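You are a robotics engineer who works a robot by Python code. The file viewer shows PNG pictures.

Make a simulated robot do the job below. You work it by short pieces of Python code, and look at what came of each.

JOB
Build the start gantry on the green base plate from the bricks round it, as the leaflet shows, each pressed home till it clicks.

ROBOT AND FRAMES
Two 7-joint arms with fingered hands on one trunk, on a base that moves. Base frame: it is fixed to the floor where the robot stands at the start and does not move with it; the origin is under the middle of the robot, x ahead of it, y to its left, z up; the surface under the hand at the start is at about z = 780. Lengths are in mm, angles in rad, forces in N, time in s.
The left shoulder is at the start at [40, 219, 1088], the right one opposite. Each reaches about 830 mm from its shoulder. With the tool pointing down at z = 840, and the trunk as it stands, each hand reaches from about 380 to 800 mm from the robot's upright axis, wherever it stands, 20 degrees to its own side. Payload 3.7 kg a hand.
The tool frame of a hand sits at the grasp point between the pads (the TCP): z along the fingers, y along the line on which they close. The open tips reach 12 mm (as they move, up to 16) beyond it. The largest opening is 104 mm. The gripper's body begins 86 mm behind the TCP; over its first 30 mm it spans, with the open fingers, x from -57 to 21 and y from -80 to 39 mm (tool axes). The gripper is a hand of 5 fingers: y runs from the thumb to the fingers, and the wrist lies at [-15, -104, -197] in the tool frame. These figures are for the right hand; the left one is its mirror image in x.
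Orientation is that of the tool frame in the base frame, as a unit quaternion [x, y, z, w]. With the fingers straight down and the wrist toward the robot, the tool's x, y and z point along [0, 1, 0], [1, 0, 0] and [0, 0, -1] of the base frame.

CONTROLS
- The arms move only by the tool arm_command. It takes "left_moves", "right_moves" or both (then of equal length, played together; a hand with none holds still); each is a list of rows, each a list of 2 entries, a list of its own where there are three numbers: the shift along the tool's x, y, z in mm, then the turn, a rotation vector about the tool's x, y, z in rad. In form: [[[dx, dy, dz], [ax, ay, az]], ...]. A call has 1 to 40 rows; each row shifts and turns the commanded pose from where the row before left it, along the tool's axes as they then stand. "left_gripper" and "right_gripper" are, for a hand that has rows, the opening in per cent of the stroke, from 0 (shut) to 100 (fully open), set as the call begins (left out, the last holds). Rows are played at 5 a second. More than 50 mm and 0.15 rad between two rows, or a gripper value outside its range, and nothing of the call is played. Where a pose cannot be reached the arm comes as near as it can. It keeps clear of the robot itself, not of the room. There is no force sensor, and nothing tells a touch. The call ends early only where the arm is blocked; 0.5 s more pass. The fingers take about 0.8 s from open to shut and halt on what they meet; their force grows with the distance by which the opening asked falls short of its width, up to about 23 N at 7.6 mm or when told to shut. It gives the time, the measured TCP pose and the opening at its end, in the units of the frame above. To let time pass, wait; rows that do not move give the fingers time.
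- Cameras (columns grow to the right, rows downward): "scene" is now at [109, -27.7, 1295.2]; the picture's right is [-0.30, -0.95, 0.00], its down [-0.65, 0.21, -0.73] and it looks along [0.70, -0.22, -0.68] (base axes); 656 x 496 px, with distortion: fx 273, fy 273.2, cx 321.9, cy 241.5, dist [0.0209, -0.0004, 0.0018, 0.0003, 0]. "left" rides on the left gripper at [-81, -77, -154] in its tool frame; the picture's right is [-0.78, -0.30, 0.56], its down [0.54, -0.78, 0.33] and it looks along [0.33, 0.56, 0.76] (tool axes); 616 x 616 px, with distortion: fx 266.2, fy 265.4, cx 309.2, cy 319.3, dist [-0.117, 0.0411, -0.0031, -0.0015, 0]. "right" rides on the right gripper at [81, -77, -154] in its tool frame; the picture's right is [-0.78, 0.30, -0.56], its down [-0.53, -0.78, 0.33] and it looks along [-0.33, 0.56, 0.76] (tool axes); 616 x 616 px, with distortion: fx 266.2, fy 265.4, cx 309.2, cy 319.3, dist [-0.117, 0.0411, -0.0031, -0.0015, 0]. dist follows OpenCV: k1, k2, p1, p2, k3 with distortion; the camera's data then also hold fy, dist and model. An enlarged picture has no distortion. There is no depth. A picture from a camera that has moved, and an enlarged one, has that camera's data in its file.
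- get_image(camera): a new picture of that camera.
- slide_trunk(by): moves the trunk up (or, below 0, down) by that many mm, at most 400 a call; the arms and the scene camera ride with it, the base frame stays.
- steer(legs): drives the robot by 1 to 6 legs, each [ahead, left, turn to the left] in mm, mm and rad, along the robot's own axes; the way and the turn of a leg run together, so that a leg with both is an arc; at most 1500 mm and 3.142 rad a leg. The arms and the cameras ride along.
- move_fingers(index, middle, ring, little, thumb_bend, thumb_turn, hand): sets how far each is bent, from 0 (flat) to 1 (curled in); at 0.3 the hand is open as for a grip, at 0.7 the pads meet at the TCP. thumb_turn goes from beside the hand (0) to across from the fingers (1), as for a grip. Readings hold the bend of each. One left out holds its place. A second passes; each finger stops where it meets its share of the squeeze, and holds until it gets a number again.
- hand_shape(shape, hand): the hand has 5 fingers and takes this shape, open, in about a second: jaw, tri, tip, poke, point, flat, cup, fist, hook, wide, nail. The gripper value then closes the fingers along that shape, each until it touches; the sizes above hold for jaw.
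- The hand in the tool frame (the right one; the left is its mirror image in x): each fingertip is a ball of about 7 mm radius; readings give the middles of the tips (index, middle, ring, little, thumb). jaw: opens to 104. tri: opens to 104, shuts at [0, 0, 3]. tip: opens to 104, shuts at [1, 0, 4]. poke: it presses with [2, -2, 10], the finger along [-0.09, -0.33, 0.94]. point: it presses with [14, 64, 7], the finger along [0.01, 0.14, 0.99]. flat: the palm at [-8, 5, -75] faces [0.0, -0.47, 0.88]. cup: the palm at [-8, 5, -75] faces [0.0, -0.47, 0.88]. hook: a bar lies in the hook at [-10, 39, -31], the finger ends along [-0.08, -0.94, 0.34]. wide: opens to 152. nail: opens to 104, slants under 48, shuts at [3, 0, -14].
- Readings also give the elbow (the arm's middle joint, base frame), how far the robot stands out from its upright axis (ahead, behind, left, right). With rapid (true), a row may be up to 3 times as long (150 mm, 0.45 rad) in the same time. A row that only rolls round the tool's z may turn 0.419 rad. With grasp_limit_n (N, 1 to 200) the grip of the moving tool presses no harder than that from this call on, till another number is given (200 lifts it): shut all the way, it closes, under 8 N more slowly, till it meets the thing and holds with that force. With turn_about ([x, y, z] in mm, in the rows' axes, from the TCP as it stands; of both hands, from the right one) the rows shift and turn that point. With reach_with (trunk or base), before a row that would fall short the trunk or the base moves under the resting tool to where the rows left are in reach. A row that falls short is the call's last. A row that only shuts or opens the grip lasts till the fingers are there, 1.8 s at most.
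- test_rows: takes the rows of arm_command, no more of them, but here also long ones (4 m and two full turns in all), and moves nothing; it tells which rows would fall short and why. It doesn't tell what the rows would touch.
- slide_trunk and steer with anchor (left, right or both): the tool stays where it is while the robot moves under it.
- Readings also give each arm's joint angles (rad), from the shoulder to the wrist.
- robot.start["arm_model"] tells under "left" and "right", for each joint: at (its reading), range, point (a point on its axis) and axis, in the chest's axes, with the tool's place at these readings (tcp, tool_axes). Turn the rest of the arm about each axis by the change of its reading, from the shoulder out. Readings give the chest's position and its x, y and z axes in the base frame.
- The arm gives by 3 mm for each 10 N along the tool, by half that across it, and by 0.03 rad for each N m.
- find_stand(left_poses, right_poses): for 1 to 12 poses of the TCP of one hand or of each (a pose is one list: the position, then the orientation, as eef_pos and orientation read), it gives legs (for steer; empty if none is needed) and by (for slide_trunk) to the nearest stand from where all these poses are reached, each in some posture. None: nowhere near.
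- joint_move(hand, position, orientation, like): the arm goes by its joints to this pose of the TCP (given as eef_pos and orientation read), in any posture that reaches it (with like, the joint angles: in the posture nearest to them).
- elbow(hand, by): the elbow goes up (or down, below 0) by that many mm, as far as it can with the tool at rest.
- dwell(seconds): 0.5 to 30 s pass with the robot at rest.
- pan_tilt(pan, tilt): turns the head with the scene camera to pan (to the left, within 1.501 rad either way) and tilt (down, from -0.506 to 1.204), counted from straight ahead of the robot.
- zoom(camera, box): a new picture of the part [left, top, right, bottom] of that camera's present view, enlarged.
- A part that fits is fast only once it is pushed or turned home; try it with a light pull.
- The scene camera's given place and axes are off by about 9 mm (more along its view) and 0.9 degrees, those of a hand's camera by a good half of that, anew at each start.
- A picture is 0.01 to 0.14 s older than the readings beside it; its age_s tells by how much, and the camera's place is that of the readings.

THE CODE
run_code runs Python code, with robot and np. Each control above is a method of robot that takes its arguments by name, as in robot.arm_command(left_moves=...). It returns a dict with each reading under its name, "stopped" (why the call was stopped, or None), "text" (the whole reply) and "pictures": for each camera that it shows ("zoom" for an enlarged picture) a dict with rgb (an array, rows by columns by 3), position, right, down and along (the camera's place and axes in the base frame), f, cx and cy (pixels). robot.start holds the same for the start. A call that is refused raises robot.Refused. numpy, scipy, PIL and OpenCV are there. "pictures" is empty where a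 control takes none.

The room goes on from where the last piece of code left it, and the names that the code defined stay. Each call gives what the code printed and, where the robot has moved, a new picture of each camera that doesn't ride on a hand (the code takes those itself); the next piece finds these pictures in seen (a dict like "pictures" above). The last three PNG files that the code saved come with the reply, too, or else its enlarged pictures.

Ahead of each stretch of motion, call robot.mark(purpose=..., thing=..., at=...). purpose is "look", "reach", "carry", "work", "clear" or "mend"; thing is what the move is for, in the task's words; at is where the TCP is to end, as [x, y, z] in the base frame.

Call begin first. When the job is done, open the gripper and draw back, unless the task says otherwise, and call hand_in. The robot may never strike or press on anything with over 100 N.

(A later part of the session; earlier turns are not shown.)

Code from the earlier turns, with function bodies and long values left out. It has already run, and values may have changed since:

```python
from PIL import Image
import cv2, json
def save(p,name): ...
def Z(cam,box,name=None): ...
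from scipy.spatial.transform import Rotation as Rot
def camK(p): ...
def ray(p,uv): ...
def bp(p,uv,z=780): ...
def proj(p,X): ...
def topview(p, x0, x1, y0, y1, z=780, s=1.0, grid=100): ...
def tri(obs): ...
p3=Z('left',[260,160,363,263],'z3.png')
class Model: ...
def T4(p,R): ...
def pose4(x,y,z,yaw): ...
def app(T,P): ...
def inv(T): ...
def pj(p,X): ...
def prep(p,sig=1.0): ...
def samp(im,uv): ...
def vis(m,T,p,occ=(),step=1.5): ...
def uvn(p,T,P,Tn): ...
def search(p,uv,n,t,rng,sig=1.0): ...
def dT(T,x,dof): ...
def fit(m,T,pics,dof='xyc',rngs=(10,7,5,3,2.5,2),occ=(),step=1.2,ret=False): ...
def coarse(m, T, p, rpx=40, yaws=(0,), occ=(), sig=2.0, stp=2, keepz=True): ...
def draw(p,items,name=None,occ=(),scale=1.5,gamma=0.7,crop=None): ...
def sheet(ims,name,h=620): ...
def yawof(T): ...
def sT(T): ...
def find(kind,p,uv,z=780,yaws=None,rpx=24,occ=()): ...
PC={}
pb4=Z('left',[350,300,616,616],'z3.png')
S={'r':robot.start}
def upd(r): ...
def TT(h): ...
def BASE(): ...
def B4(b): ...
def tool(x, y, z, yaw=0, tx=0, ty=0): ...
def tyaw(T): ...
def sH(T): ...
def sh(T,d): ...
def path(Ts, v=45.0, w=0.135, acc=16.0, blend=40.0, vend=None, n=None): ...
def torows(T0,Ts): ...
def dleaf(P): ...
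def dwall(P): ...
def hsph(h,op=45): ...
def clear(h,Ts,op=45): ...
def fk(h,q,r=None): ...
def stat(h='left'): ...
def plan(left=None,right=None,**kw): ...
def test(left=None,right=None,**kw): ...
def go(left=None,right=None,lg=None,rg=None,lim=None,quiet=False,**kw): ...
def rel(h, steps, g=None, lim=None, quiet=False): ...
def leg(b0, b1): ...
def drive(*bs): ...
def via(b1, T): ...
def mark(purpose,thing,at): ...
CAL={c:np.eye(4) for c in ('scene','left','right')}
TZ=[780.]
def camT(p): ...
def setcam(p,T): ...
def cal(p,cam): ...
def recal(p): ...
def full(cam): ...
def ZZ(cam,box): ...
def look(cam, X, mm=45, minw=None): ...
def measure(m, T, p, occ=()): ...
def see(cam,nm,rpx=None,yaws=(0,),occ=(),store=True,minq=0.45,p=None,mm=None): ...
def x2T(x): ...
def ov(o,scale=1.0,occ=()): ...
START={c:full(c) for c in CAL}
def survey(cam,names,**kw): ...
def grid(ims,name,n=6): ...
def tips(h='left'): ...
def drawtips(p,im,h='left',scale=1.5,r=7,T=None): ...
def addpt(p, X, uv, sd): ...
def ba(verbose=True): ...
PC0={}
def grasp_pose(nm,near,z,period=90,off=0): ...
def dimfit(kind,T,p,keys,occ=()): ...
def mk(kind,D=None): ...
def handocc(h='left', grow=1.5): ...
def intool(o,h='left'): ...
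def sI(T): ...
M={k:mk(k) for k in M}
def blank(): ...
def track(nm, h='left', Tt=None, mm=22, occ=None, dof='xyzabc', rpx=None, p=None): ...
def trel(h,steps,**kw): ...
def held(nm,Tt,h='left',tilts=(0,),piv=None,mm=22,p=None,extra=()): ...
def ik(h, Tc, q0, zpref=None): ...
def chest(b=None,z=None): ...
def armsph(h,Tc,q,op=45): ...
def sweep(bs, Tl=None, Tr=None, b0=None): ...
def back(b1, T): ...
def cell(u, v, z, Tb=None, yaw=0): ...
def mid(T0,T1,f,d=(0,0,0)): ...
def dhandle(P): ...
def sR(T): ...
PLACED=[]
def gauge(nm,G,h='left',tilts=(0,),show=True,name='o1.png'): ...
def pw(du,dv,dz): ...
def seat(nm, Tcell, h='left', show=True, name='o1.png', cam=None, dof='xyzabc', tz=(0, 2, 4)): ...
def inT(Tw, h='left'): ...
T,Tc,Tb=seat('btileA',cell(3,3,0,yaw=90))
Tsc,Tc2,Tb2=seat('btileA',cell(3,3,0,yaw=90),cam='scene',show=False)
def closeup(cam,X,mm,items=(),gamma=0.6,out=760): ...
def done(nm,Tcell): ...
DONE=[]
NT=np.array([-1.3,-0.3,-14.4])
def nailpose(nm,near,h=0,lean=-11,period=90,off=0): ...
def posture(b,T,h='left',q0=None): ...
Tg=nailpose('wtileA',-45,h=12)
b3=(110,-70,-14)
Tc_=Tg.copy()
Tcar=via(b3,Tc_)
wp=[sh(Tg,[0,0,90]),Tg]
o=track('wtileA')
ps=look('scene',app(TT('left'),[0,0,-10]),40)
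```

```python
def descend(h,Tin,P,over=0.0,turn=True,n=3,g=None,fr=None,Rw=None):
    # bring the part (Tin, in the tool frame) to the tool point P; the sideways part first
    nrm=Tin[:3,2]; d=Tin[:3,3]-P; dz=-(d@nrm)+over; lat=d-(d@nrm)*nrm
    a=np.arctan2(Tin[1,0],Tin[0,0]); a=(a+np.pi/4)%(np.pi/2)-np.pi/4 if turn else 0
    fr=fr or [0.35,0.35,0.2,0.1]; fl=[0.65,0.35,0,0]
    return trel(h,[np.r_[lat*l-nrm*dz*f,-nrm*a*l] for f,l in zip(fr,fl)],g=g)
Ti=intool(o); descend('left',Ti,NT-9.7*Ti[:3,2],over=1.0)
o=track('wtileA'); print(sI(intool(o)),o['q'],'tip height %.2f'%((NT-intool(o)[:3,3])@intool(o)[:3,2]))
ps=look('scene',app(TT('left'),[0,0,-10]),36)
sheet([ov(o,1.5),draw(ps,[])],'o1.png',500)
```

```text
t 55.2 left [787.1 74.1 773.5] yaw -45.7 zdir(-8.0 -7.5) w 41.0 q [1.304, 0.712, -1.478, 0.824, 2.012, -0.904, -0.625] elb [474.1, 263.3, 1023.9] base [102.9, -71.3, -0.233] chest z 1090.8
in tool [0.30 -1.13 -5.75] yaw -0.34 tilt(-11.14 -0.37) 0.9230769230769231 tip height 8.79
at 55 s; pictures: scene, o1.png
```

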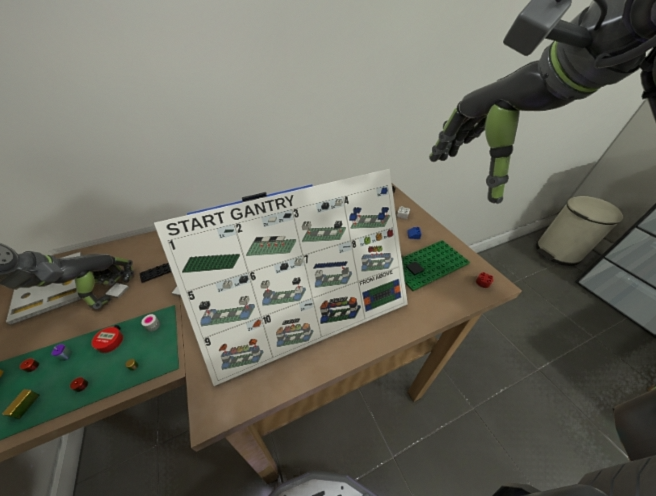

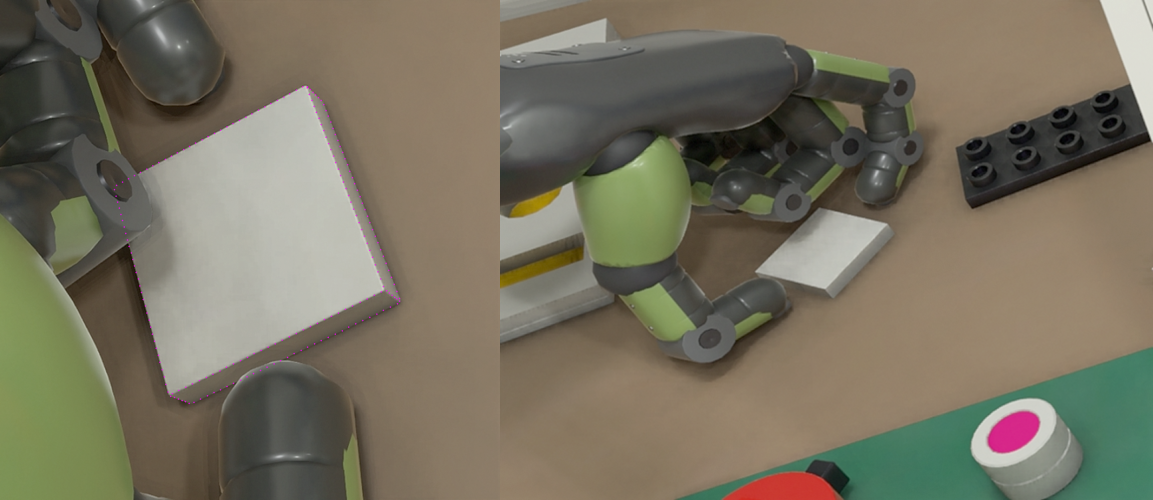

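```python
rel('left',[[0,0,-0.9],[0,0,0],[0,0,0],[0,0,0]],g=0,lim=5)
o=track('wtileA'); print(sI(intool(o)),o['q'],'tip height %.2f'%((NT-intool(o)[:3,3])@intool(o)[:3,2])); print(tips())
sheet([ov(o,1.5),draw(look('scene',app(TT('left'),[0,0,-10]),36),[])],'o1.png',500)
```

```text
t 56.6 left [786.8 74.6 773.8] yaw -45.7 zdir(-7.9 -7.4) w 26.5 q [1.304, 0.712, -1.478, 0.824, 2.012, -0.904, -0.625] elb [473.5, 261.8, 1026.0] base [102.9, -71.3, -0.233] chest z 1090.8
in tool [0.13 -0.25 -5.72] yaw 0.07 tilt(-11.28 -0.38) 0.8912178063651928 tip height 8.80
[[ -1.6  20.5 -13.6]
 [  7.8  -3.8 -52.4]
 [ 25.   -6.7 -61. ]
 [ 35.7  -8.2 -68. ]
 [ -1.7 -22.3 -14.8]]
at 57 s; pictures: scene, o1.png
```

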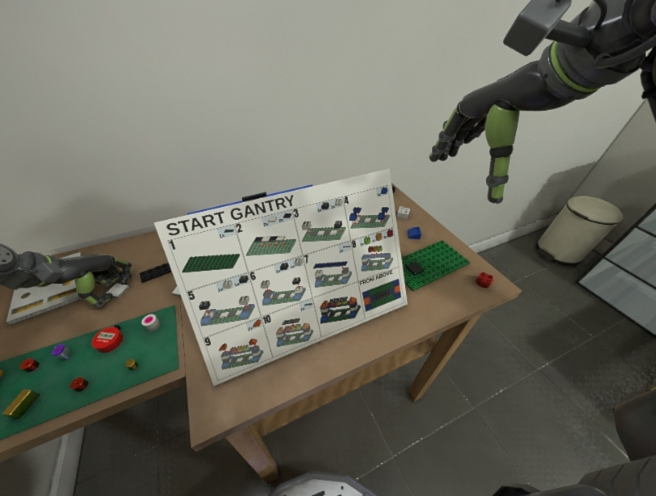

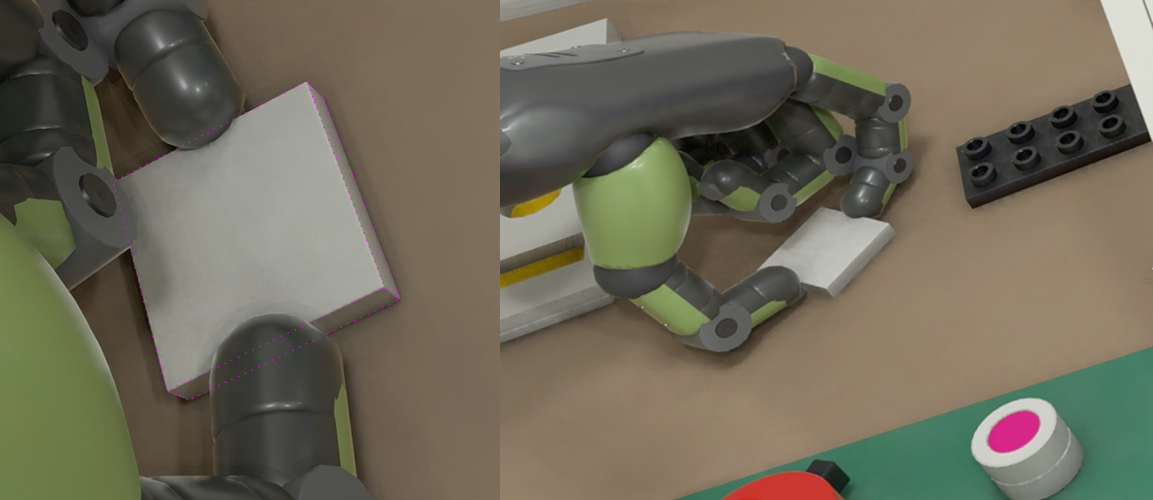

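```python
G=intool(o); mark('carry','white tile',cell(5,3,4))
rel('left',[[0,0,4],[0,0,8],[0,0,10]])
o=held('wtileA',G,tilts=(-10,0,10)); G=intool(o); print(sI(G),o['q'])
Tt=cell(5,3,8,yaw=0)@inv(G); print(sH(Tt))
b4=(0,-790,0); posture(b4,Tt)
Tc_=Tt.copy(); Tc_[:3,3]=[500,-610,1085]; Tcar=via(b4,Tc_); print(sH(Tcar)); sweep([b4],Tl=Tcar)
Tm=mid(TT('left'),Tcar,0.4); Tm[:3,3]=[720,70,1010]
test(left=[sh(TT('left'),[-5,0,60]),Tm,Tcar],blend=80); blank()
```

```text
t 57.6 left [789.0 73.5 795.1] yaw -45.7 zdir(-7.9 -7.4) w 26.2 q [1.339, 0.731, -1.478, 0.86, 1.99, -0.929, -0.581] elb [473.7, 268.4, 1036.6] base [102.9, -71.3, -0.233] chest z 1090.8
in tool [0.17 -0.24 -5.51] yaw 0.05 tilt(-13.00 0.24) 0.9378887525202814
[474.0 -599.6 788.5] yaw -3.1 zdir(-0.5 -13.0)
(0, -790, 0) rel [ 474.    190.45 -302.33] yaw -3 q [ 0.91  1.03 -1.17  2.04  0.77 -1.01  1.09] err 0.3 elbow [ 185.26 -308.7   987.53] reach 354
   leaf 34 wall 394 handle 772
[631.0 -11.6 1085.0] yaw -16.4 zdir(-3.5 -12.5)
{'left leaf': (28, (30, -427)), 'left wall': (187, (102, -71)), 'left handle': (157, (102, -71)), 'right leaf': (113, (102, -71)), 'legs': (44, (102, -71))}
left 11 rows leaflet 72 (row 10, part 19) wall 137
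every row is in reach
left fingertips at the last pose, as now bent (base frame): [[648.0, -16.0, 1098.0], [633.0, 9.0, 1138.0], [634.0, 27.0, 1140.0], [637.0, 39.0, 1144.0], [608.0, -4.0, 1100.0]]
at 58 s; pictures: scene, n.png
```

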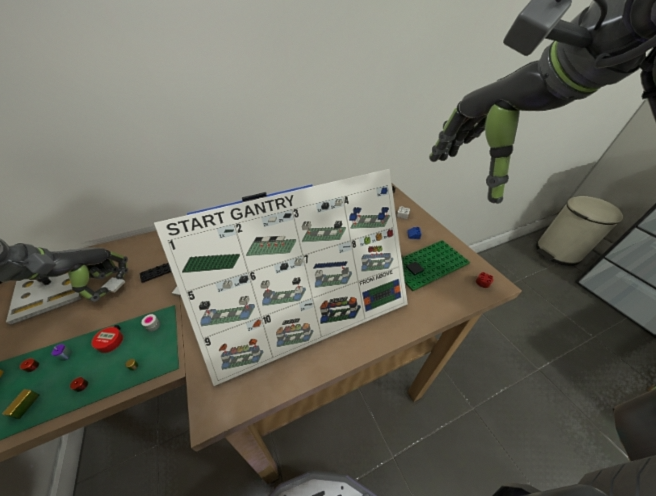

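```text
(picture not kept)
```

```python
go(left=[sh(TT('left'),[-5,0,60]),Tm,Tcar],blend=80)
drive(b4)
o=held('wtileA',G,tilts=(0,)); G=intool(o); print(sI(G),o['q'],S['r']['left_gripper_width'])
ims=survey('left',['base'],occ=[handocc(),(M['tile'],o['T'])]+PLACED)+survey('scene',['base','red','blueB','wbrickC'],occ=PLACED)+survey('left',['blueB','wbrickC'])
Tt=cell(5.1,3,11,yaw=0)@inv(G); wp=[sh(Tt,[5,-12,90]),Tt]; print(sH(Tt),clear('left',plan(left=wp)['left'],32)); blank()
```

```text
t 60.2 left [629.3 -11.4 1084.9] yaw -16.6 zdir(-3.5 -12.4) w 26.1 q [2.061, 0.939, -1.581, 1.843, 1.576, -1.29, 0.981] elb [422.2, 326.6, 1184.2] base [102.9, -71.3, -0.233] chest z 1088.7
base [-2.0, -792.0, -0.004] t 64.3 out [559.0, 387.0, 527.0, 589.0]
in tool [-0.04 -0.61 -5.39] yaw -0.66 tilt(-14.27 -0.40) 0.9666202850357047 25.5
base left [474.86 -614.15 779.79] yaw 86.77 tilt(-0.01 0.11) 0.84
base scene [473.00 -613.52 780.47] yaw 86.93 tilt(-0.02 0.01) 0.92
red scene [362.37 -680.67 781.63] yaw 23.42 tilt(-0.13 -0.02) 0.80
blueB scene [575.78 -661.42 779.30] yaw 54.65 tilt(-0.63 -0.67) 0.91
wbrickC scene [661.77 -702.54 780.20] yaw 34.80 tilt(-0.58 -0.10) 0.92
blueB left [576.12 -662.74 780.32] yaw 54.33 tilt(-0.18 0.07) 0.90
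wbrickC left [663.28 -703.64 779.32] yaw 34.76 tilt(-0.50 0.15) 0.94
[474.2 -601.1 791.6] yaw -3.8 zdir(-1.3 -14.2) leaflet 32 (row 8, part 5) wall 373
at 64 s; pictures: scene, n.png
```

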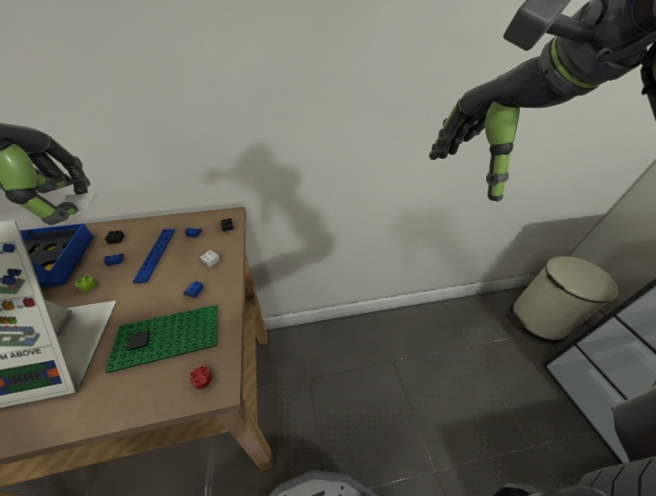

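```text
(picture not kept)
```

```python
go(left=wp,vend=10,blend=60)
G,R,Tb=gauge('wtileA',G,show=False)
oo=held('wtileA',G); ps=look('scene',oo['T'][:3,3],40)
obs_=see('scene','base',occ=[handocc(),(M['tile'],oo['T'])]+PLACED,store=False)
Ts=obs_['T']@R
sheet([draw(oo['p'],[(M['tile'],oo['T'])]),draw(ps,[(M['tile'],Ts)])],'o1.png',620)
```

```text
t 67.0 left [474.3 -600.2 789.9] yaw -3.7 zdir(-1.3 -14.6) w 25.7 q [1.487, 1.077, -1.848, 2.044, 0.819, -0.771, 1.332] elb [211.2, -302.8, 1063.0] base [-2.0, -791.5, -0.004] chest z 1084.8
in tool [-0.09 -0.70 -6.02] yaw -0.84 tilt(-22.57 -0.39) q 0.85 0.88 | u 81.58 v 45.45 z 9.51 yaw 0.13 tilt(-8.28 0.21) | plate [474.50 -613.24 780.01] yaw 86.96 tilt(0.03 -0.07)
at 67 s; pictures: scene, o1.png
```

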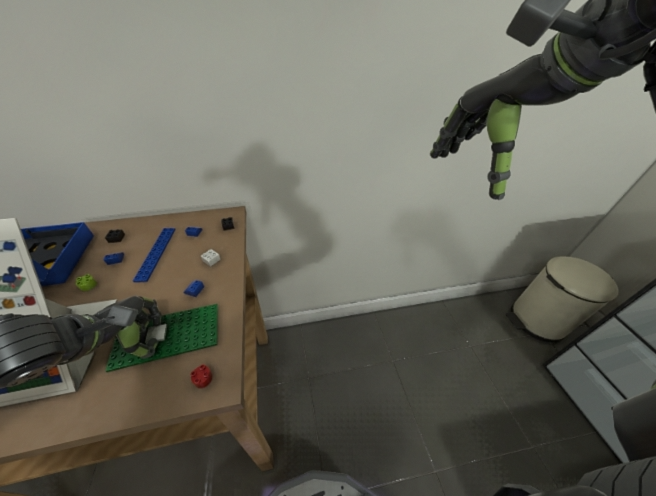

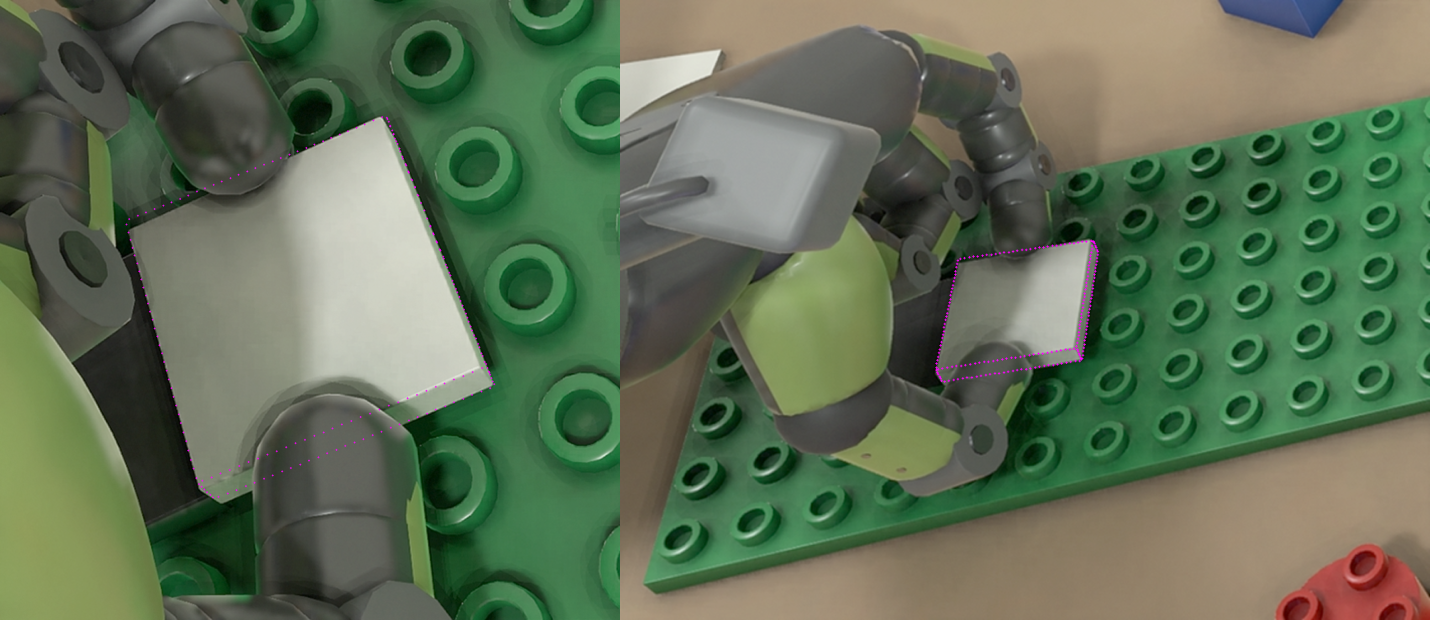

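```python
rel('left',[pw(-0.7,1.5,0),pw(-0.5,1.05,-0.8),pw(0,0,-1.6),pw(0,0,-1.4)])
G,R,Tb=gauge('wtileA',G,show=False,tilts=(0,5))
oo=held('wtileA',G); ps=look('scene',oo['T'][:3,3],40)
sheet([draw(oo['p'],[(M['tile'],oo['T'])]),draw(ps,[])],'o1.png',620)
```

```text
t 68.0 left [476.3 -599.3 787.7] yaw -3.7 zdir(-1.3 -14.6) w 25.7 q [1.482, 1.07, -1.847, 2.032, 0.819, -0.764, 1.328] elb [208.2, -303.5, 1065.6] base [-1.6, -789.9, 0.003] chest z 1084.8
in tool [-0.08 -0.71 -6.01] yaw -0.84 tilt(-22.60 -0.35) q 0.85 0.87 | u 81.26 v 47.96 z 7.09 yaw 0.13 tilt(-8.31 0.20) | plate [474.59 -612.45 780.03] yaw 87.01 tilt(0.12 -0.01)
at 68 s; pictures: scene, o1.png
```

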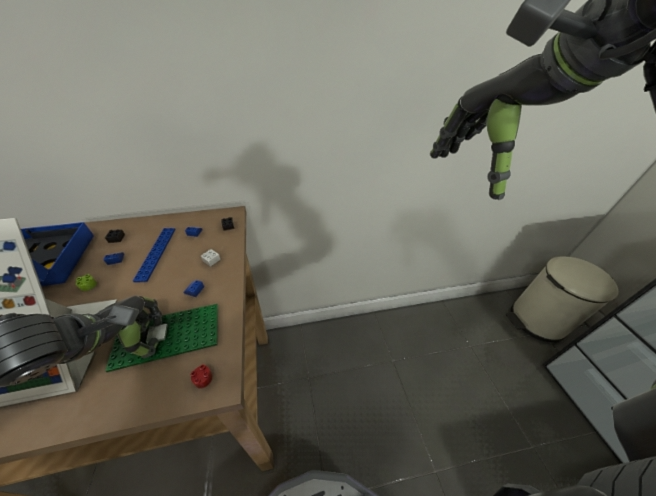

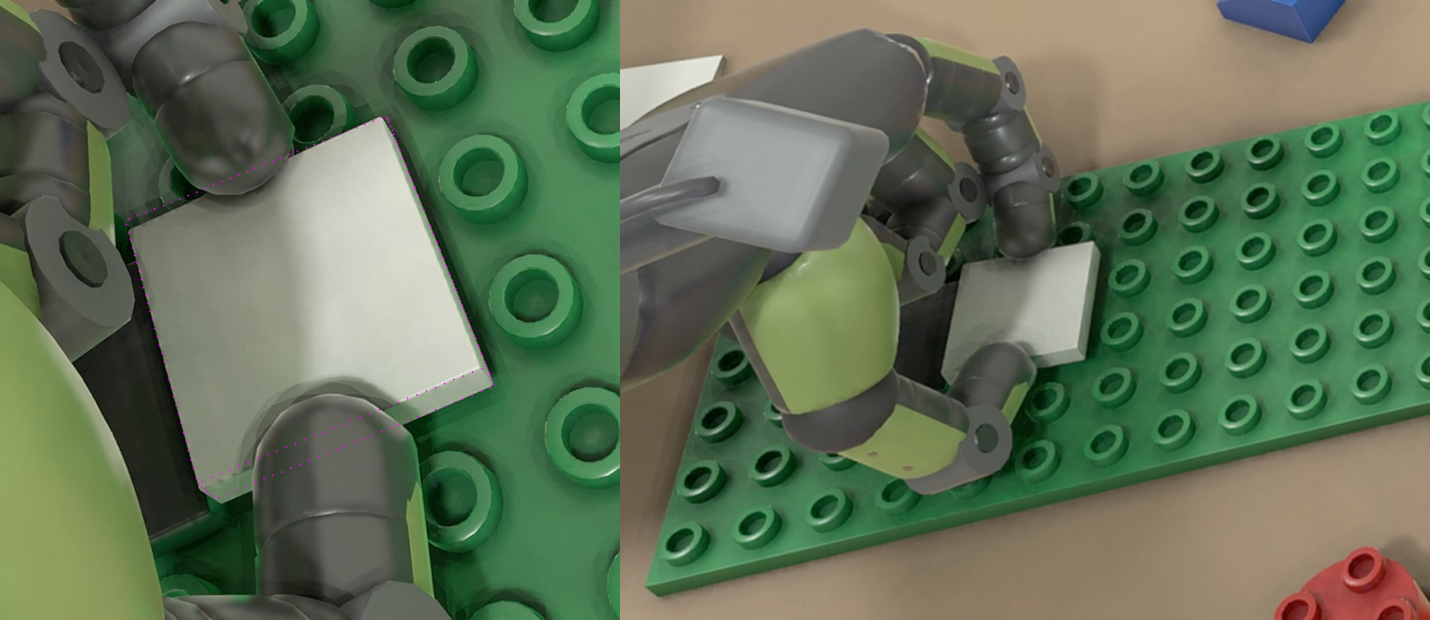

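```python
def onplate(cam,X,occ,mm=62):
    # the transform that takes this camera's world into the plate's nominal place
    p=look(cam,X,mm if cam!='scene' else 75)
    if p is None: return None,0
    ob=see(cam,'base',occ=occ,p=p,store=False,rpx=16); return PC['base'][1]@inv(ob['T']),ob['q']
def camocc(h):
    s=hsph(h)[:8]; T=TT(h); C=np.c_[app(T,s[:,:3]),s[:,3]*0.8]; E,pts=fk(h,S['r'][h+'_joint angles'],S['r']); t=np.linspace(0,1,8)[:,None]
    C=np.vstack([C,np.c_[pts[3]+t*(pts[5]-pts[3]),np.full(8,50)]])
    def f(W,p):
        if p.get('cam')==h: return np.zeros(len(W),bool)
        c=np.array(p['position']); V=W-c; L=np.linalg.norm(V,axis=1); V=V/L[:,None]; O=C[:,:3]-c; t=V@O.T
        return (((O**2).sum(1)[None]-t*t<C[:,3]**2)&(t<L[:,None])).any(1)
    return f
def both(nm,T0,h='left',cams=None,show=True,starts=((0,0),),name='o1.png',dof='xyzabc'):
    # T0: guess in the plate's nominal world; fits in all the cameras at once
    cams=cams or (h,'scene'); m=M[PC[nm][0]]; ho=[handocc(h),camocc(h)]; ps=[]; As={}; qs=[]
    ext={'p12':(96,16),'p6':(48,16)}.get(m.kind,(8,8)); X=app(T0,[[a*ext[0],b*ext[1],m.h/2] for a in(-1,1) for b in(-1,1)])
    for cam in cams:
        Xb=T0[:3,3].copy(); Xb[2]=TZ[0]+8; A,q=onplate(cam,Xb,ho+[(m,T0)]+PLACED,62 if Xb[2]>T0[2,3]-30 else 85); qs.append(round(q,2))
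        if A is None or q<0.4: continue
        p=look(cam,app(inv(A),X),22); ps.append(setcam(p,A@camT(p))); As[cam]=A
    best=None
    for dz,a in starts:
        T=sh(T0,[0,0,dz]); T[:3,:3]=Rot.from_rotvec(np.radians(a)*TT(h)[:3,1]).as_matrix()@T[:3,:3]
        T,q=fit(m,T,ps,dof,occ=ho+PLACED,rngs=(10,7,5,3,2,2))
        if best is None or q>best[1]: best=(T,q)
    T,q=best; R=inv(PC['base'][1])@T; Gt=inT(inv(As[h])@T,h) if h in As else None
    print(nm,sR(R),'q %.2f'%q,qs,'|',sI(Gt) if Gt is not None else '')
    if show: sheet([draw(p,[(m,T)],occ=ho+PLACED) for p in ps],name,560)
    return T,R,Gt,ps
T,R,Gt,ps_=both('wtileA',PC['base'][1]@R,starts=((0,0),(-1,0),(1,0)))
```

```text
wtileA u 81.16 v 47.93 z 6.20 yaw 0.08 tilt(-3.46 0.31) q 0.96 [0.87, 0.9] | in tool [0.21 -0.75 -5.23] yaw -0.75 tilt(-18.09 -0.50)
at 68 s; pictures: o1.png
```

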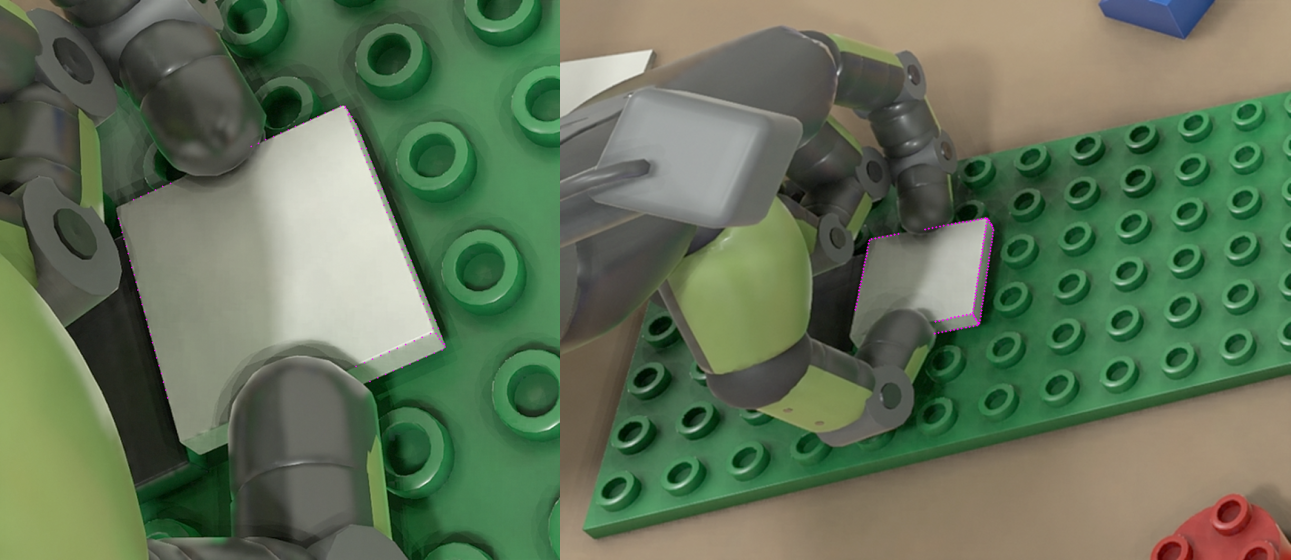

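```python
rel('left',[pw(-0.7,0.05,-0.2),pw(-0.4,0,-0.6),pw(0,0,-1.3),pw(0,0,-1.2)])
T,R,Gt,ps_=both('wtileA',sh(T,pw(-1,0,-2.5)),starts=((0,0),(-1,3),(1,0)))
```

```text
t 69.0 left [476.1 -598.7 785.3] yaw -3.7 zdir(-1.3 -14.6) w 25.7 q [1.475, 1.072, -1.847, 2.026, 0.812, -0.757, 1.328] elb [209.0, -305.6, 1062.1] base [-1.6, -789.9, 0.003] chest z 1084.9
wtileA u 80.08 v 47.88 z 3.75 yaw 0.06 tilt(-0.36 0.43) q 0.97 [0.88, 0.9] | in tool [0.06 -0.72 -5.36] yaw -0.66 tilt(-15.09 -0.68)
at 69 s; pictures: scene, o1.png
```

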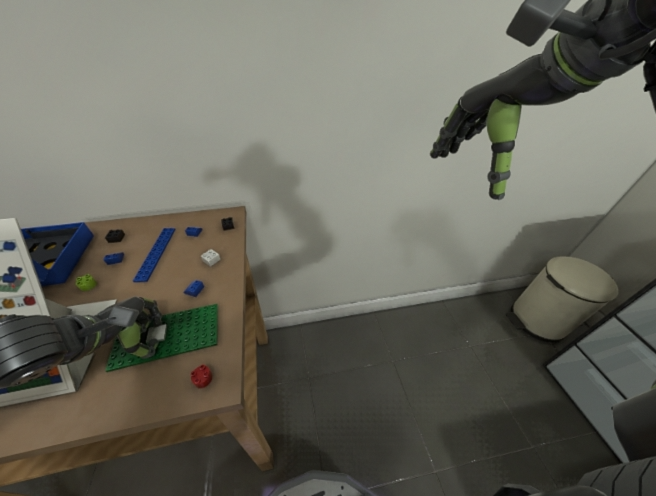

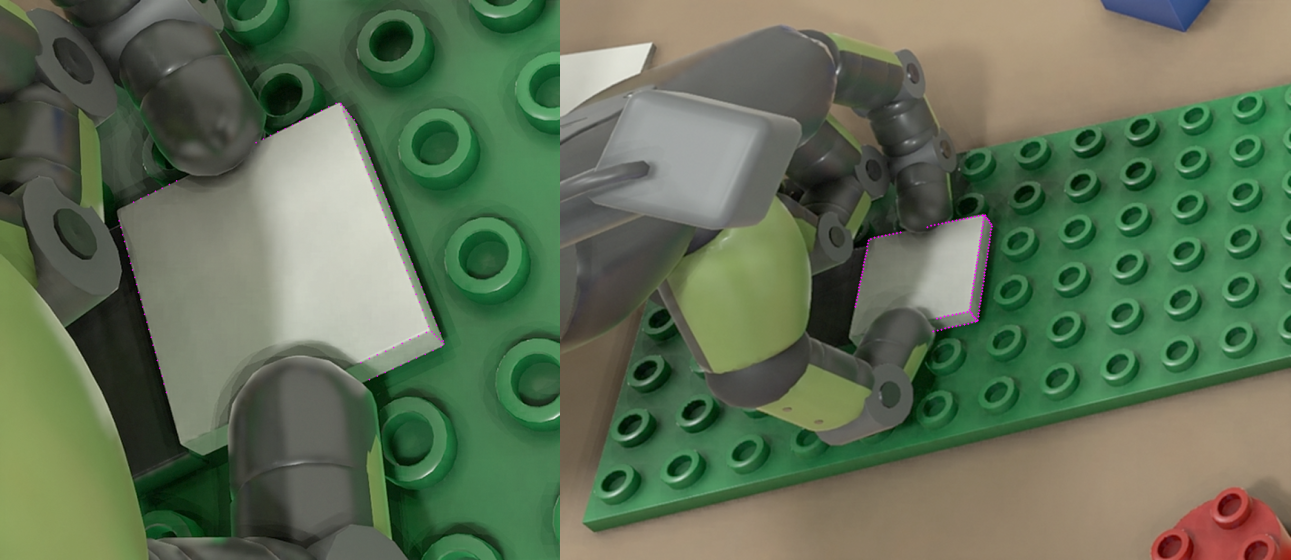

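```python
mark('work','white tile',cell(5,3,0))
rel('left',[[0,0,0],[0,0,0.8],[0,0,5],pw(1,0,6)],g=37,quiet=True)
T,R,Gt,ps_=both('wtileA',T,show=False)
if abs(96-R[0,3]-80)<0.8 and abs(R[1,3])<0.8:
    rel('left',[[0,0,0],[0,0,-5],[0,0,-4.5],[0,0,-4.5],[0,0,-4.5],[0,0,-3.5],[0,0,0]],g=0,lim=200)
    T,R,Gt,ps_=both('wtileA',cell(5,3,0.3),starts=((0,0),(1.5,0)))
```

```text
wtileA u 80.08 v 47.91 z 3.62 yaw 0.03 tilt(-0.18 0.55) q 0.95 [0.87, 0.9] | in tool [4.50 -0.32 4.57] yaw -0.65 tilt(-14.89 -0.77)
t 74.2 left [476.5 -599.3 784.0] yaw -3.8 zdir(-0.7 -14.5) w 0.0 q [1.457, 1.063, -1.847, 2.016, 0.785, -0.747, 1.34] elb [210.4, -303.9, 1067.8] base [-1.6, -789.9, 0.003] chest z 1089.7
wtileA u 79.99 v 48.08 z 0.01 yaw -0.01 tilt(-0.09 0.14) q 0.95 [0.9, 0.92] | in tool [2.74 -0.91 -2.86] yaw -0.79 tilt(-14.76 0.07)
at 74 s; pictures: scene, o1.png
```

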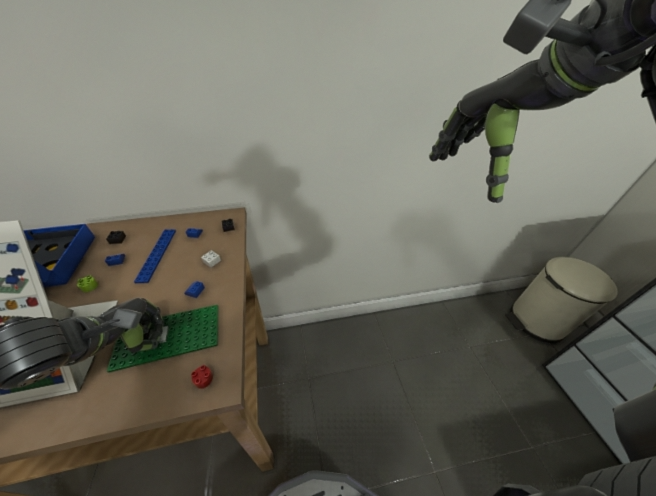

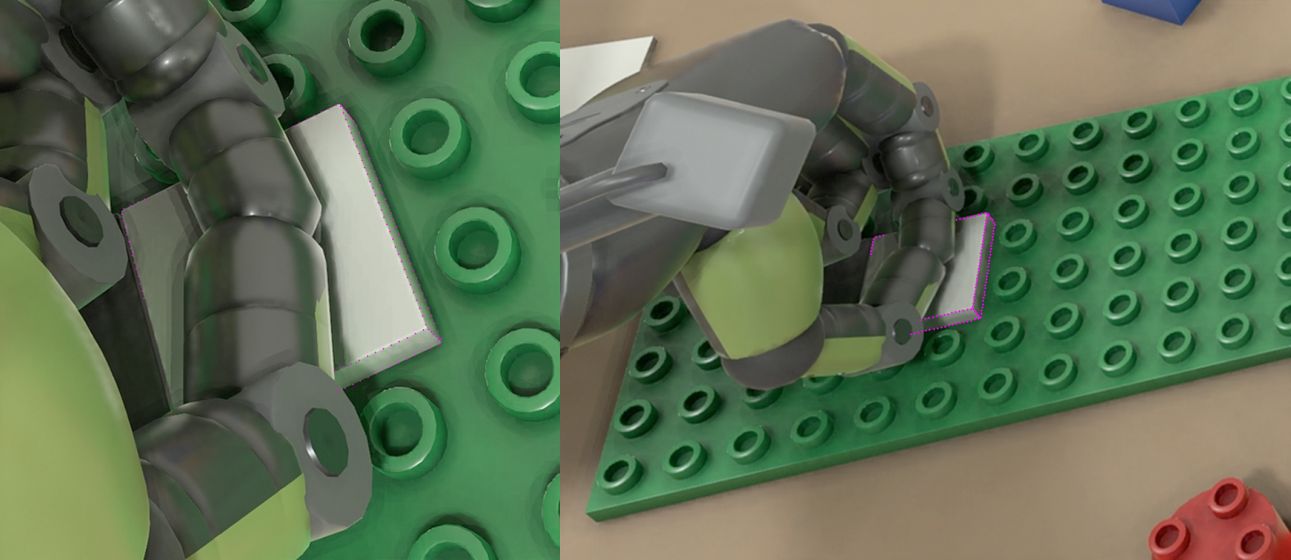

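```python
done('wtileA',cell(5,3,0))
pw_=ZZ('scene',[230,190,400,345]); save(pw_,'z1.png')
pw2=ZZ('scene',[430,250,560,350]); save(pw2,'z2.png')
Image.fromarray(topview(recal(START['left']),700,1100,130,580,z=TZ[0],s=2.0,grid=50)).save('top.png')
```

```text
at 74 s; pictures: z1.png, z2.png, top.png
```

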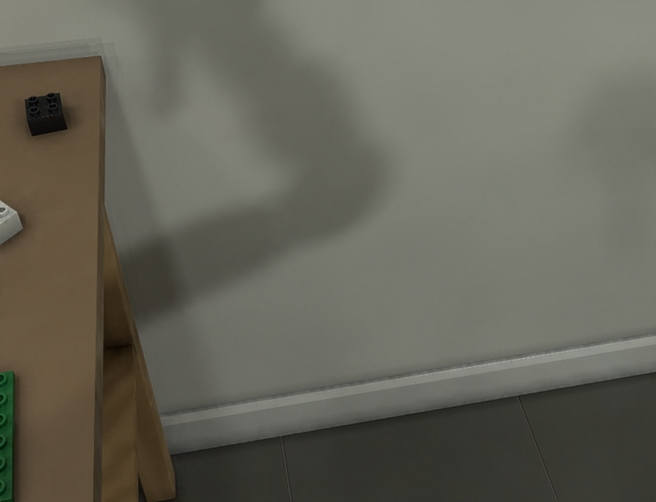

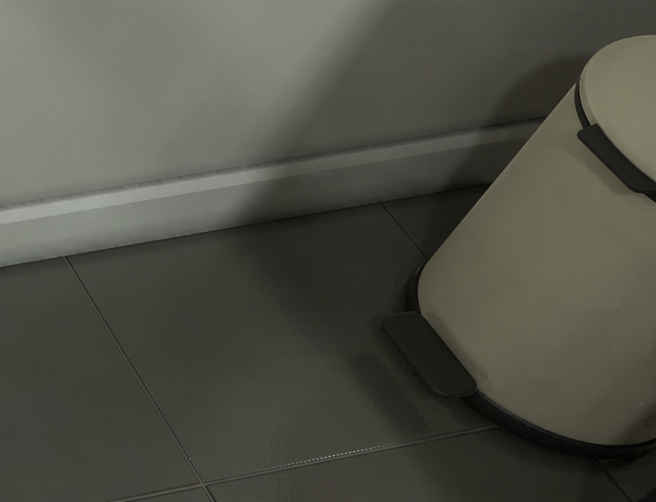

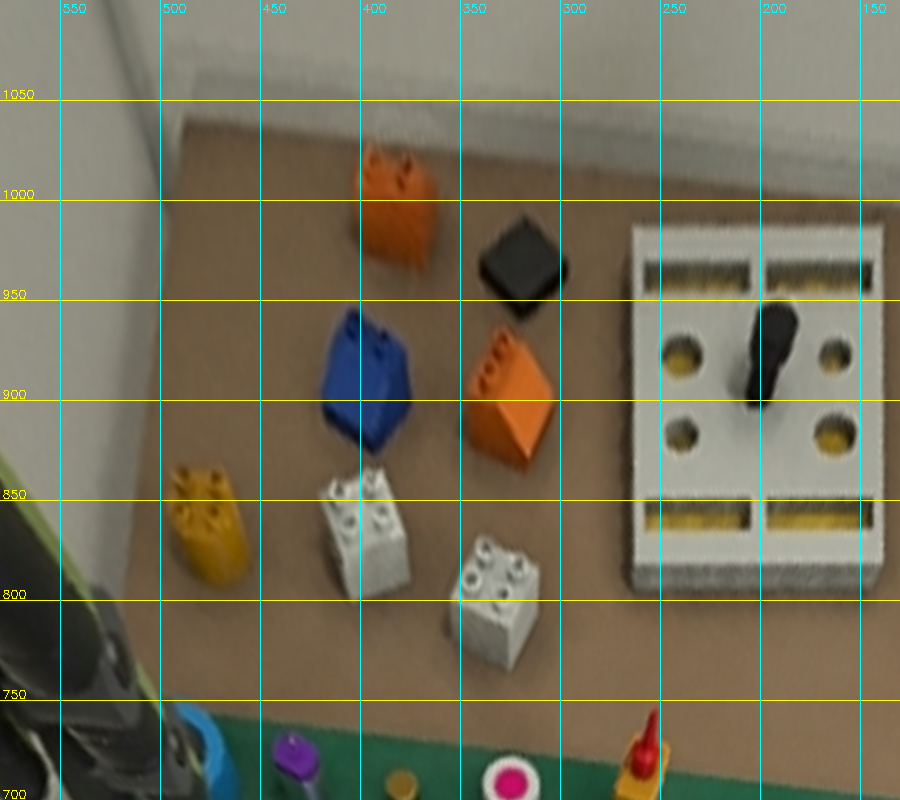

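```python
W1=np.vstack([bp(pw_,[(175,453),(400,419),(650,374)],0),bp(pw2,[(5,266),(250,226),(480,185)],0)]); print(W1)
k=np.polyfit(W1[:,1],W1[:,0],1); print('skirting x = %.4f y + %.1f'%tuple(k))
print('table far edge',bp(pw_,[(2,65),(100,57)],TZ[0]), bp(recal(cal(p3,'left')) if 0 else setcam(p3,camT(p3)@CAL['left']),[(15,280),(345,0),(85,600)],TZ[0]))
p4=setcam(pb4,camT(pb4)@CAL['left']); print('left wall',bp(p4,[(186,213),(222,312),(335,610),(150,100)],0))
print('wall corner',ray(setcam(p3,camT(p3)@CAL['left']),[(0,330),(25,352)]))
blank()
```

```text
[[  886.4   -786.68     0.  ]
 [  832.77 -1151.32     0.  ]
 [  781.57 -1593.88     0.  ]
 [  773.24 -1683.61     0.  ]
 [  733.11 -1985.95     0.  ]
 [  697.41 -2289.34     0.  ]]
skirting x = 0.1242 y + 980.6
table far edge [[ 892.41 -716.69  779.4 ]
 [ 876.6  -810.41  779.4 ]] [[1038.65  487.32  779.4 ]
 [1017.99  308.47  779.4 ]
 [ 835.52  505.4   779.4 ]]
left wall [[561.24 574.22   0.  ]
 [375.08 600.96   0.  ]
 [-21.47 651.21   0.  ]
 [820.8  525.08   0.  ]]
wall corner (array([ 401.48,  326.26, 1118.03]), array([[ 0.85,  0.24, -0.47],
       [ 0.84,  0.24, -0.48]]))
at 74 s; pictures: n.png
```

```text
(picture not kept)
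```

```python
LEGC=np.array([[414,-29],[408,-70],[335,-680],[330,-720],[590,475]])
src=open('lib6.py').read().replace("np.linalg.norm(LEGS-Bc[:2,3],axis=1).min()-22-262","np.linalg.norm(LEGC-Bc[:2,3],axis=1).min()-262").replace("def dhandle","def dhandle_old"); open('lib6.py','w').write(src); exec(src)
def hsph(h,op=45):
    f=op/2+8; s=[(84,-83,-162,26),(50,-85,-165,22),(-15,-104,-197,58),(-12,-75,-158,42),(-5,-40,-115,28),(-30,-40,-115,27),(0,8,-98,22),(-35,2,-105,22),(0,-f-12,-55,18),(0,-f-4,-25,11),(0,-f,3,8)]
    for x in (8,-11): s+=[(x,28,-85,11),(x,f*.5+24,-60,11),(x,f*.8+12,-32,10)]
    s+=[(-29,28,-88,11),(-47,27,-95,11),(-28,28,-45,10),(-44,26,-58,10),(-27,5,-38,9),(-41,5,-50,9),(8,f,3,8),(-8,f,3,8)]; s=np.array(s,float)
    if h=='left': s[:,0]*=-1
    return s
Tg=nailpose('btileB',-45,h=12,lean=-6); print(sH(Tg),clear('left',[Tg]))
b5=(200,185,-36); posture(b5,Tg)
Tc_=Tg.copy(); Tc_[:3,3]=[800,60,1090]
Tcar=via(b5,Tc_); print(sH(Tcar)); sweep([b5],Tl=Tcar); posture(b5,Tc_)
wp=[sh(TT('left'),[0,-5,60]),mid(TT('left'),Tcar,0.6,[-20,-20,10]),Tcar]
test(left=wp,blend=80)
```

```text
[959.5 318.0 786.6] yaw -46.7 zdir(-4.4 -4.1) leaflet 460 (row 0, part 0) wall 7
(200, 185, -36) rel [ 536.3   554.02 -303.06] yaw -11 q [ 1.09  1.16 -1.19  0.88  1.93 -0.91 -0.65] err 0.4 elbow [ 633.3   490.58 1030.82] reach 569
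   leaf 406 wall -5 handle 17
[556.5 -536.7 1090.0] yaw -10.6 zdir(-1.1 -5.9)
{'left leaf': (35, (13, -327)), 'left wall': (69, (200, 184)), 'left handle': (93, (200, 184)), 'right leaf': (211, (200, 184)), 'legs': (28, (160, 110)), 'table': (253, (160, 110))}
(200, 185, -36) rel [558.88 251.54   0.3 ] yaw -11 q [ 1.92  0.9  -1.46  1.5   1.57 -1.35  0.49] err 0.1 elbow [ 660.01  412.19 1166.7 ] reach 474
   leaf 226 wall 69 handle 93
left 10 rows leaflet 19 (row 5, part 20) wall 317
every row is in reach
left fingertips at the last pose, as now bent (base frame): [[561.0, -541.0, 1094.0], [559.0, -523.0, 1136.0], [559.0, -505.0, 1141.0], [563.0, -493.0, 1145.0], [553.0, -537.0, 1096.0]]
at 74 s; pictures: scene
```

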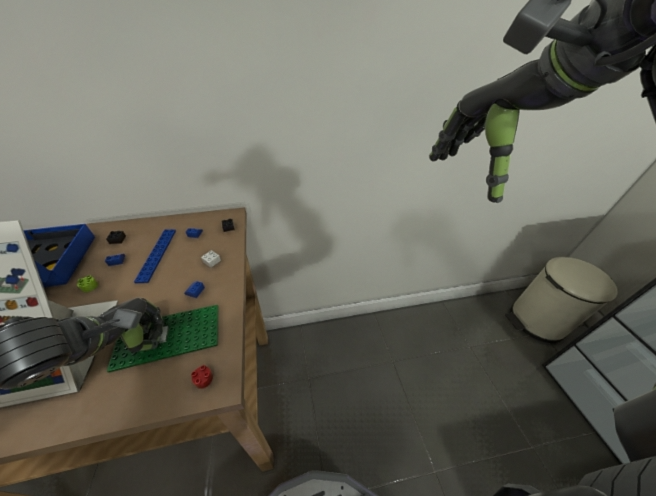

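```python
b5=(170,125,-38); posture(b5,Tg)
Tc_=Tg.copy(); Tc_[:3,3]=[750,10,1090]
Tcar=via(b5,Tc_); print(sH(Tcar)); sweep([b5],Tl=Tcar); posture(b5,Tc_)
wp=[sh(TT('left'),[0,-8,60]),mid(TT('left'),Tcar,0.75,[-35,-40,10]),Tcar]
test(left=wp,blend=80)
test(left=wp+[via(b5,sh(Tg,[-20,-10,100])),via(b5,sh(Tg,[0,0,-14]))],blend=80)
```

```text
(170, 125, -38) rel [ 503.34  638.15 -303.06] yaw -9 q [ 1.1   1.06 -0.97  0.42  1.91 -1.12 -0.99] err 0.8 elbow [ 623.64  390.15 1023.95] reach 605
   leaf 350 wall 7 handle 88
[525.4 -521.9 1090.0] yaw -8.6 zdir(-0.9 -5.9)
{'left leaf': (34, (-17, -593)), 'left wall': (118, (170, 124)), 'left handle': (135, (170, 124)), 'right leaf': (245, (115, 19)), 'legs': (27, (150, 90)), 'table': (251, (170, 124))}
(170, 125, -38) rel [527.85 266.46   0.3 ] yaw -9 q [ 1.96  1.   -1.47  1.63  1.57 -1.37  0.56] err 0.1 elbow [ 630.25  367.34 1163.5 ] reach 447
   leaf 158 wall 118 handle 135
left 10 rows leaflet 29 (row 0, part 7) wall 350
every row is in reach
left fingertips at the last pose, as now bent (base frame): [[531.0, -527.0, 1095.0], [528.0, -509.0, 1136.0], [527.0, -491.0, 1141.0], [530.0, -479.0, 1145.0], [522.0, -522.0, 1097.0]]
left 22 rows leaflet -19 (row 21, part 6) wall 357
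every row is in reach
left fingertips at the last pose, as now bent (base frame): [[500.0, -154.0, 779.0], [498.0, -136.0, 820.0], [497.0, -118.0, 825.0], [500.0, -106.0, 829.0], [492.0, -149.0, 780.0]]
at 74 s; pictures: scene
```

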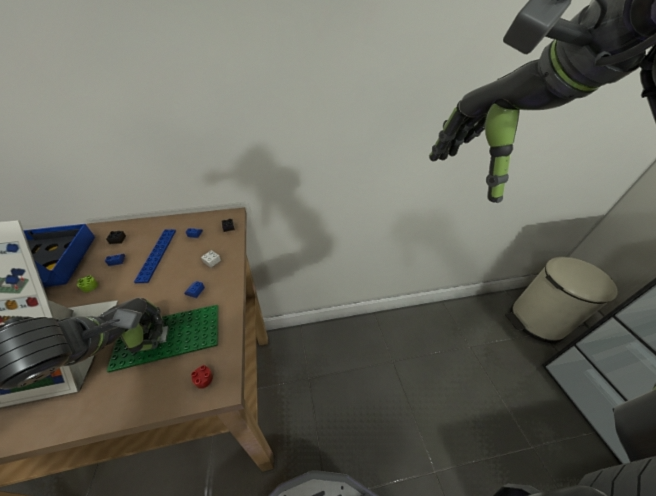

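```python
b5=(183,147,-37); posture(b5,Tg)
Tc_=Tg.copy(); Tc_[:3,3]=[765,25,1090]; Tcar=via(b5,Tc_); sweep([b5],Tl=Tcar)
wp=[sh(TT('left'),[0,-8,60]),mid(TT('left'),Tcar,0.75,[-35,-40,10]),Tcar]
mark('reach','black tile',Tg)
go(left=wp,blend=80,lg=40)
drive(b5); stat('left')
ims=survey('scene',['btileB','orangeA','orangeB','blueA','wbrickA','wbrickB','yellow','p6','bbrickA','wtileB'],occ=[handocc(),camocc('left')])
ba(False); Tg=nailpose('btileB',-45,h=12,lean=-6); print(sH(Tg))
Tpre=sh(Tg,[-22,-6,70])
wp=[mid(TT('left'),Tpre,0.65,[10,0,20]),Tpre]
print(clear('left',plan(left=wp,blend=80)['left']))
go(left=wp,blend=80,vend=10); posture(tuple(BASE()*[1,1,180/np.pi]),Tg)
save(full('left'),'l.png')
```

```text
(183, 147, -37) rel [ 517.26  603.87 -303.06] yaw -10 q [ 1.07  1.13 -1.07  0.66  1.95 -1.02 -0.83] err 0.5 elbow [ 623.77  438.36 1025.37] reach 590
   leaf 375 wall 7 handle 51
{'left leaf': (35, (-13, -628)), 'left wall': (101, (182, 146)), 'left handle': (120, (182, 146)), 'right leaf': (229, (182, 146)), 'legs': (25, (163, 111)), 'table': (250, (163, 111))}
t 76.6 left [538.2 -536.7 1079.3] yaw -9.5 zdir(-1.7 -5.9) w 40.9 q [2.037, 0.965, -1.607, 1.607, 1.627, -1.304, 0.553] elb [215.3, -325.3, 1175.3] base [-1.6, -789.9, 0.003] chest z 1087.4
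base [187.8, 147.5, -0.65] t 82.2 out [604.0, 387.0, 536.0, 586.0]
t 82.2 left [770.5 27.8 1079.3] yaw -46.1 zdir(-4.9 -3.7) w 40.9 q [2.037, 0.967, -1.609, 1.611, 1.621, -1.302, 0.559] elb [640.7, 387.4, 1176.6] base [187.8, 147.5, -0.65] chest z 1087.5
p6 scene [802.37 -21.40 779.12] yaw 90.89 tilt(-0.16 0.16) 0.91
bbrickA scene [889.90 -60.67 777.78] yaw -0.11 tilt(-0.47 -0.47) 0.91
wtileB scene [710.12 -51.97 782.88] yaw 45.81 tilt(-0.01 0.21) 0.83
[958.8 317.7 787.4] yaw -46.7 zdir(-4.4 -4.1)
leaflet 194 (row 0, part 23) wall 28
t 85.0 left [939.1 313.1 854.8] yaw -46.5 zdir(-4.2 -4.4) w 40.9 q [1.545, 1.339, -1.679, 1.009, 2.101, -0.955, -0.641] elb [608.0, 480.9, 1085.0] base [187.8, 147.5, -0.65] chest z 1088.7
(np.float64(187.8), np.float64(147.5), np.float64(-37.24225668350351)) rel [ 510.77  602.14 -301.25] yaw -9 q [ 1.32  1.19 -1.62  0.73  2.3  -0.9  -0.88] err 0.1 elbow [ 629.89  447.2  1054.26] reach 584
   leaf 375 wall 7 handle 53
at 85 s; pictures: scene, l.png
```

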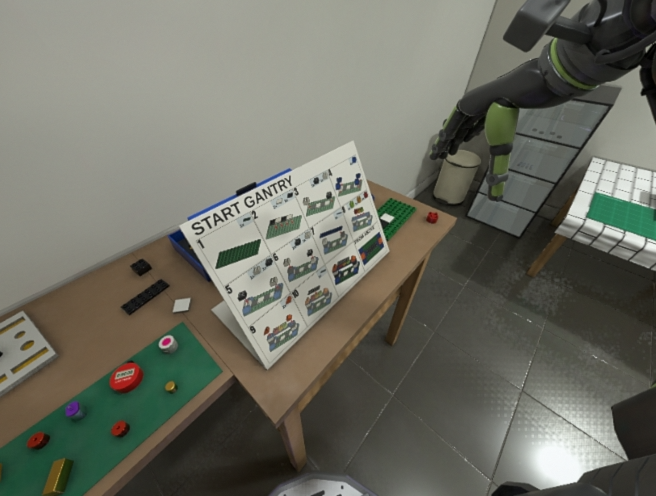

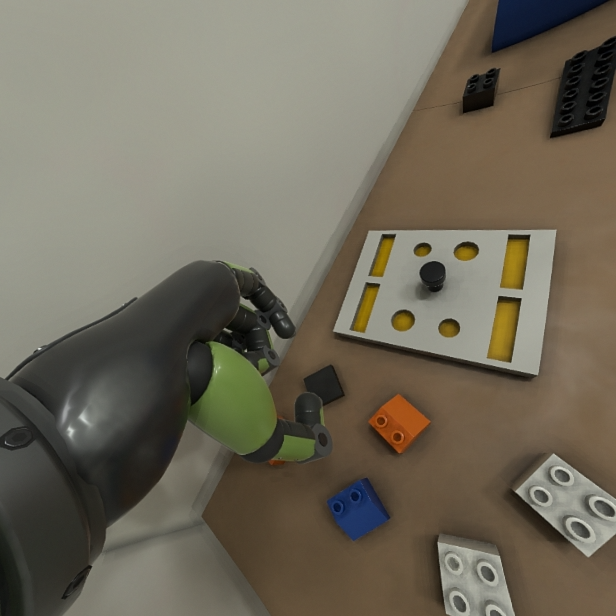

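```python
ims=survey('left',['btileB','orangeA','blueA','wbrickA'],occ=[handocc()],mm=22); ba(False)
o=track('btileB'); Ti=intool(o); print(sI(Ti))
Tw=TT('left')@Ti; PCb=PC['btileB']; PC['btileB']=('tile',Tw); Tg=nailpose('btileB',-45,h=11,lean=-6); PC['btileB']=PCb; print(sH(Tg),clear('left',[Tg]))
go(left=[sh(Tg,[-1,0,32]),Tg],vend=6,blend=25)
o=track('btileB'); Ti=intool(o); print(sI(Ti),o['q'],'tip height %.2f'%((NT-Ti[:3,3])@Ti[:3,2]))
sheet([ov(o,1.5),draw(look('left',app(TT('left'),[15,10,-20]),70),[])],'o1.png',560)
```

```text
btileB left [959.93 318.79 781.08] yaw 43.18 tilt(-0.05 0.26) 0.96
orangeA left [883.49 324.66 781.65] yaw -114.20 tilt(-0.07 -0.07) 0.94
blueA left [892.98 396.22 781.46] yaw 143.93 tilt(0.21 -0.51) 0.80
wbrickA left [785.93 332.90 781.22] yaw 63.42 tilt(0.00 -0.19) 0.82
in tool [28.11 10.46 72.68] yaw 0.22 tilt(-5.89 -0.16)
[961.4 318.8 785.9] yaw -46.7 zdir(-4.4 -4.1) leaflet 462 (row 0, part 0) wall 5
t 86.4 left [959.3 317.1 787.8] yaw -47.0 zdir(-4.8 -3.8) w 40.9 q [1.321, 1.175, -1.613, 0.703, 2.295, -0.925, -0.89] elb [631.0, 440.8, 1052.3] base [187.8, 147.5, -0.65] chest z 1088.7
in tool [1.39 -0.91 6.78] yaw -0.45 tilt(-6.52 -0.59) 0.9784172661870504 tip height 21.34
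at 86 s; pictures: scene, o1.png
```

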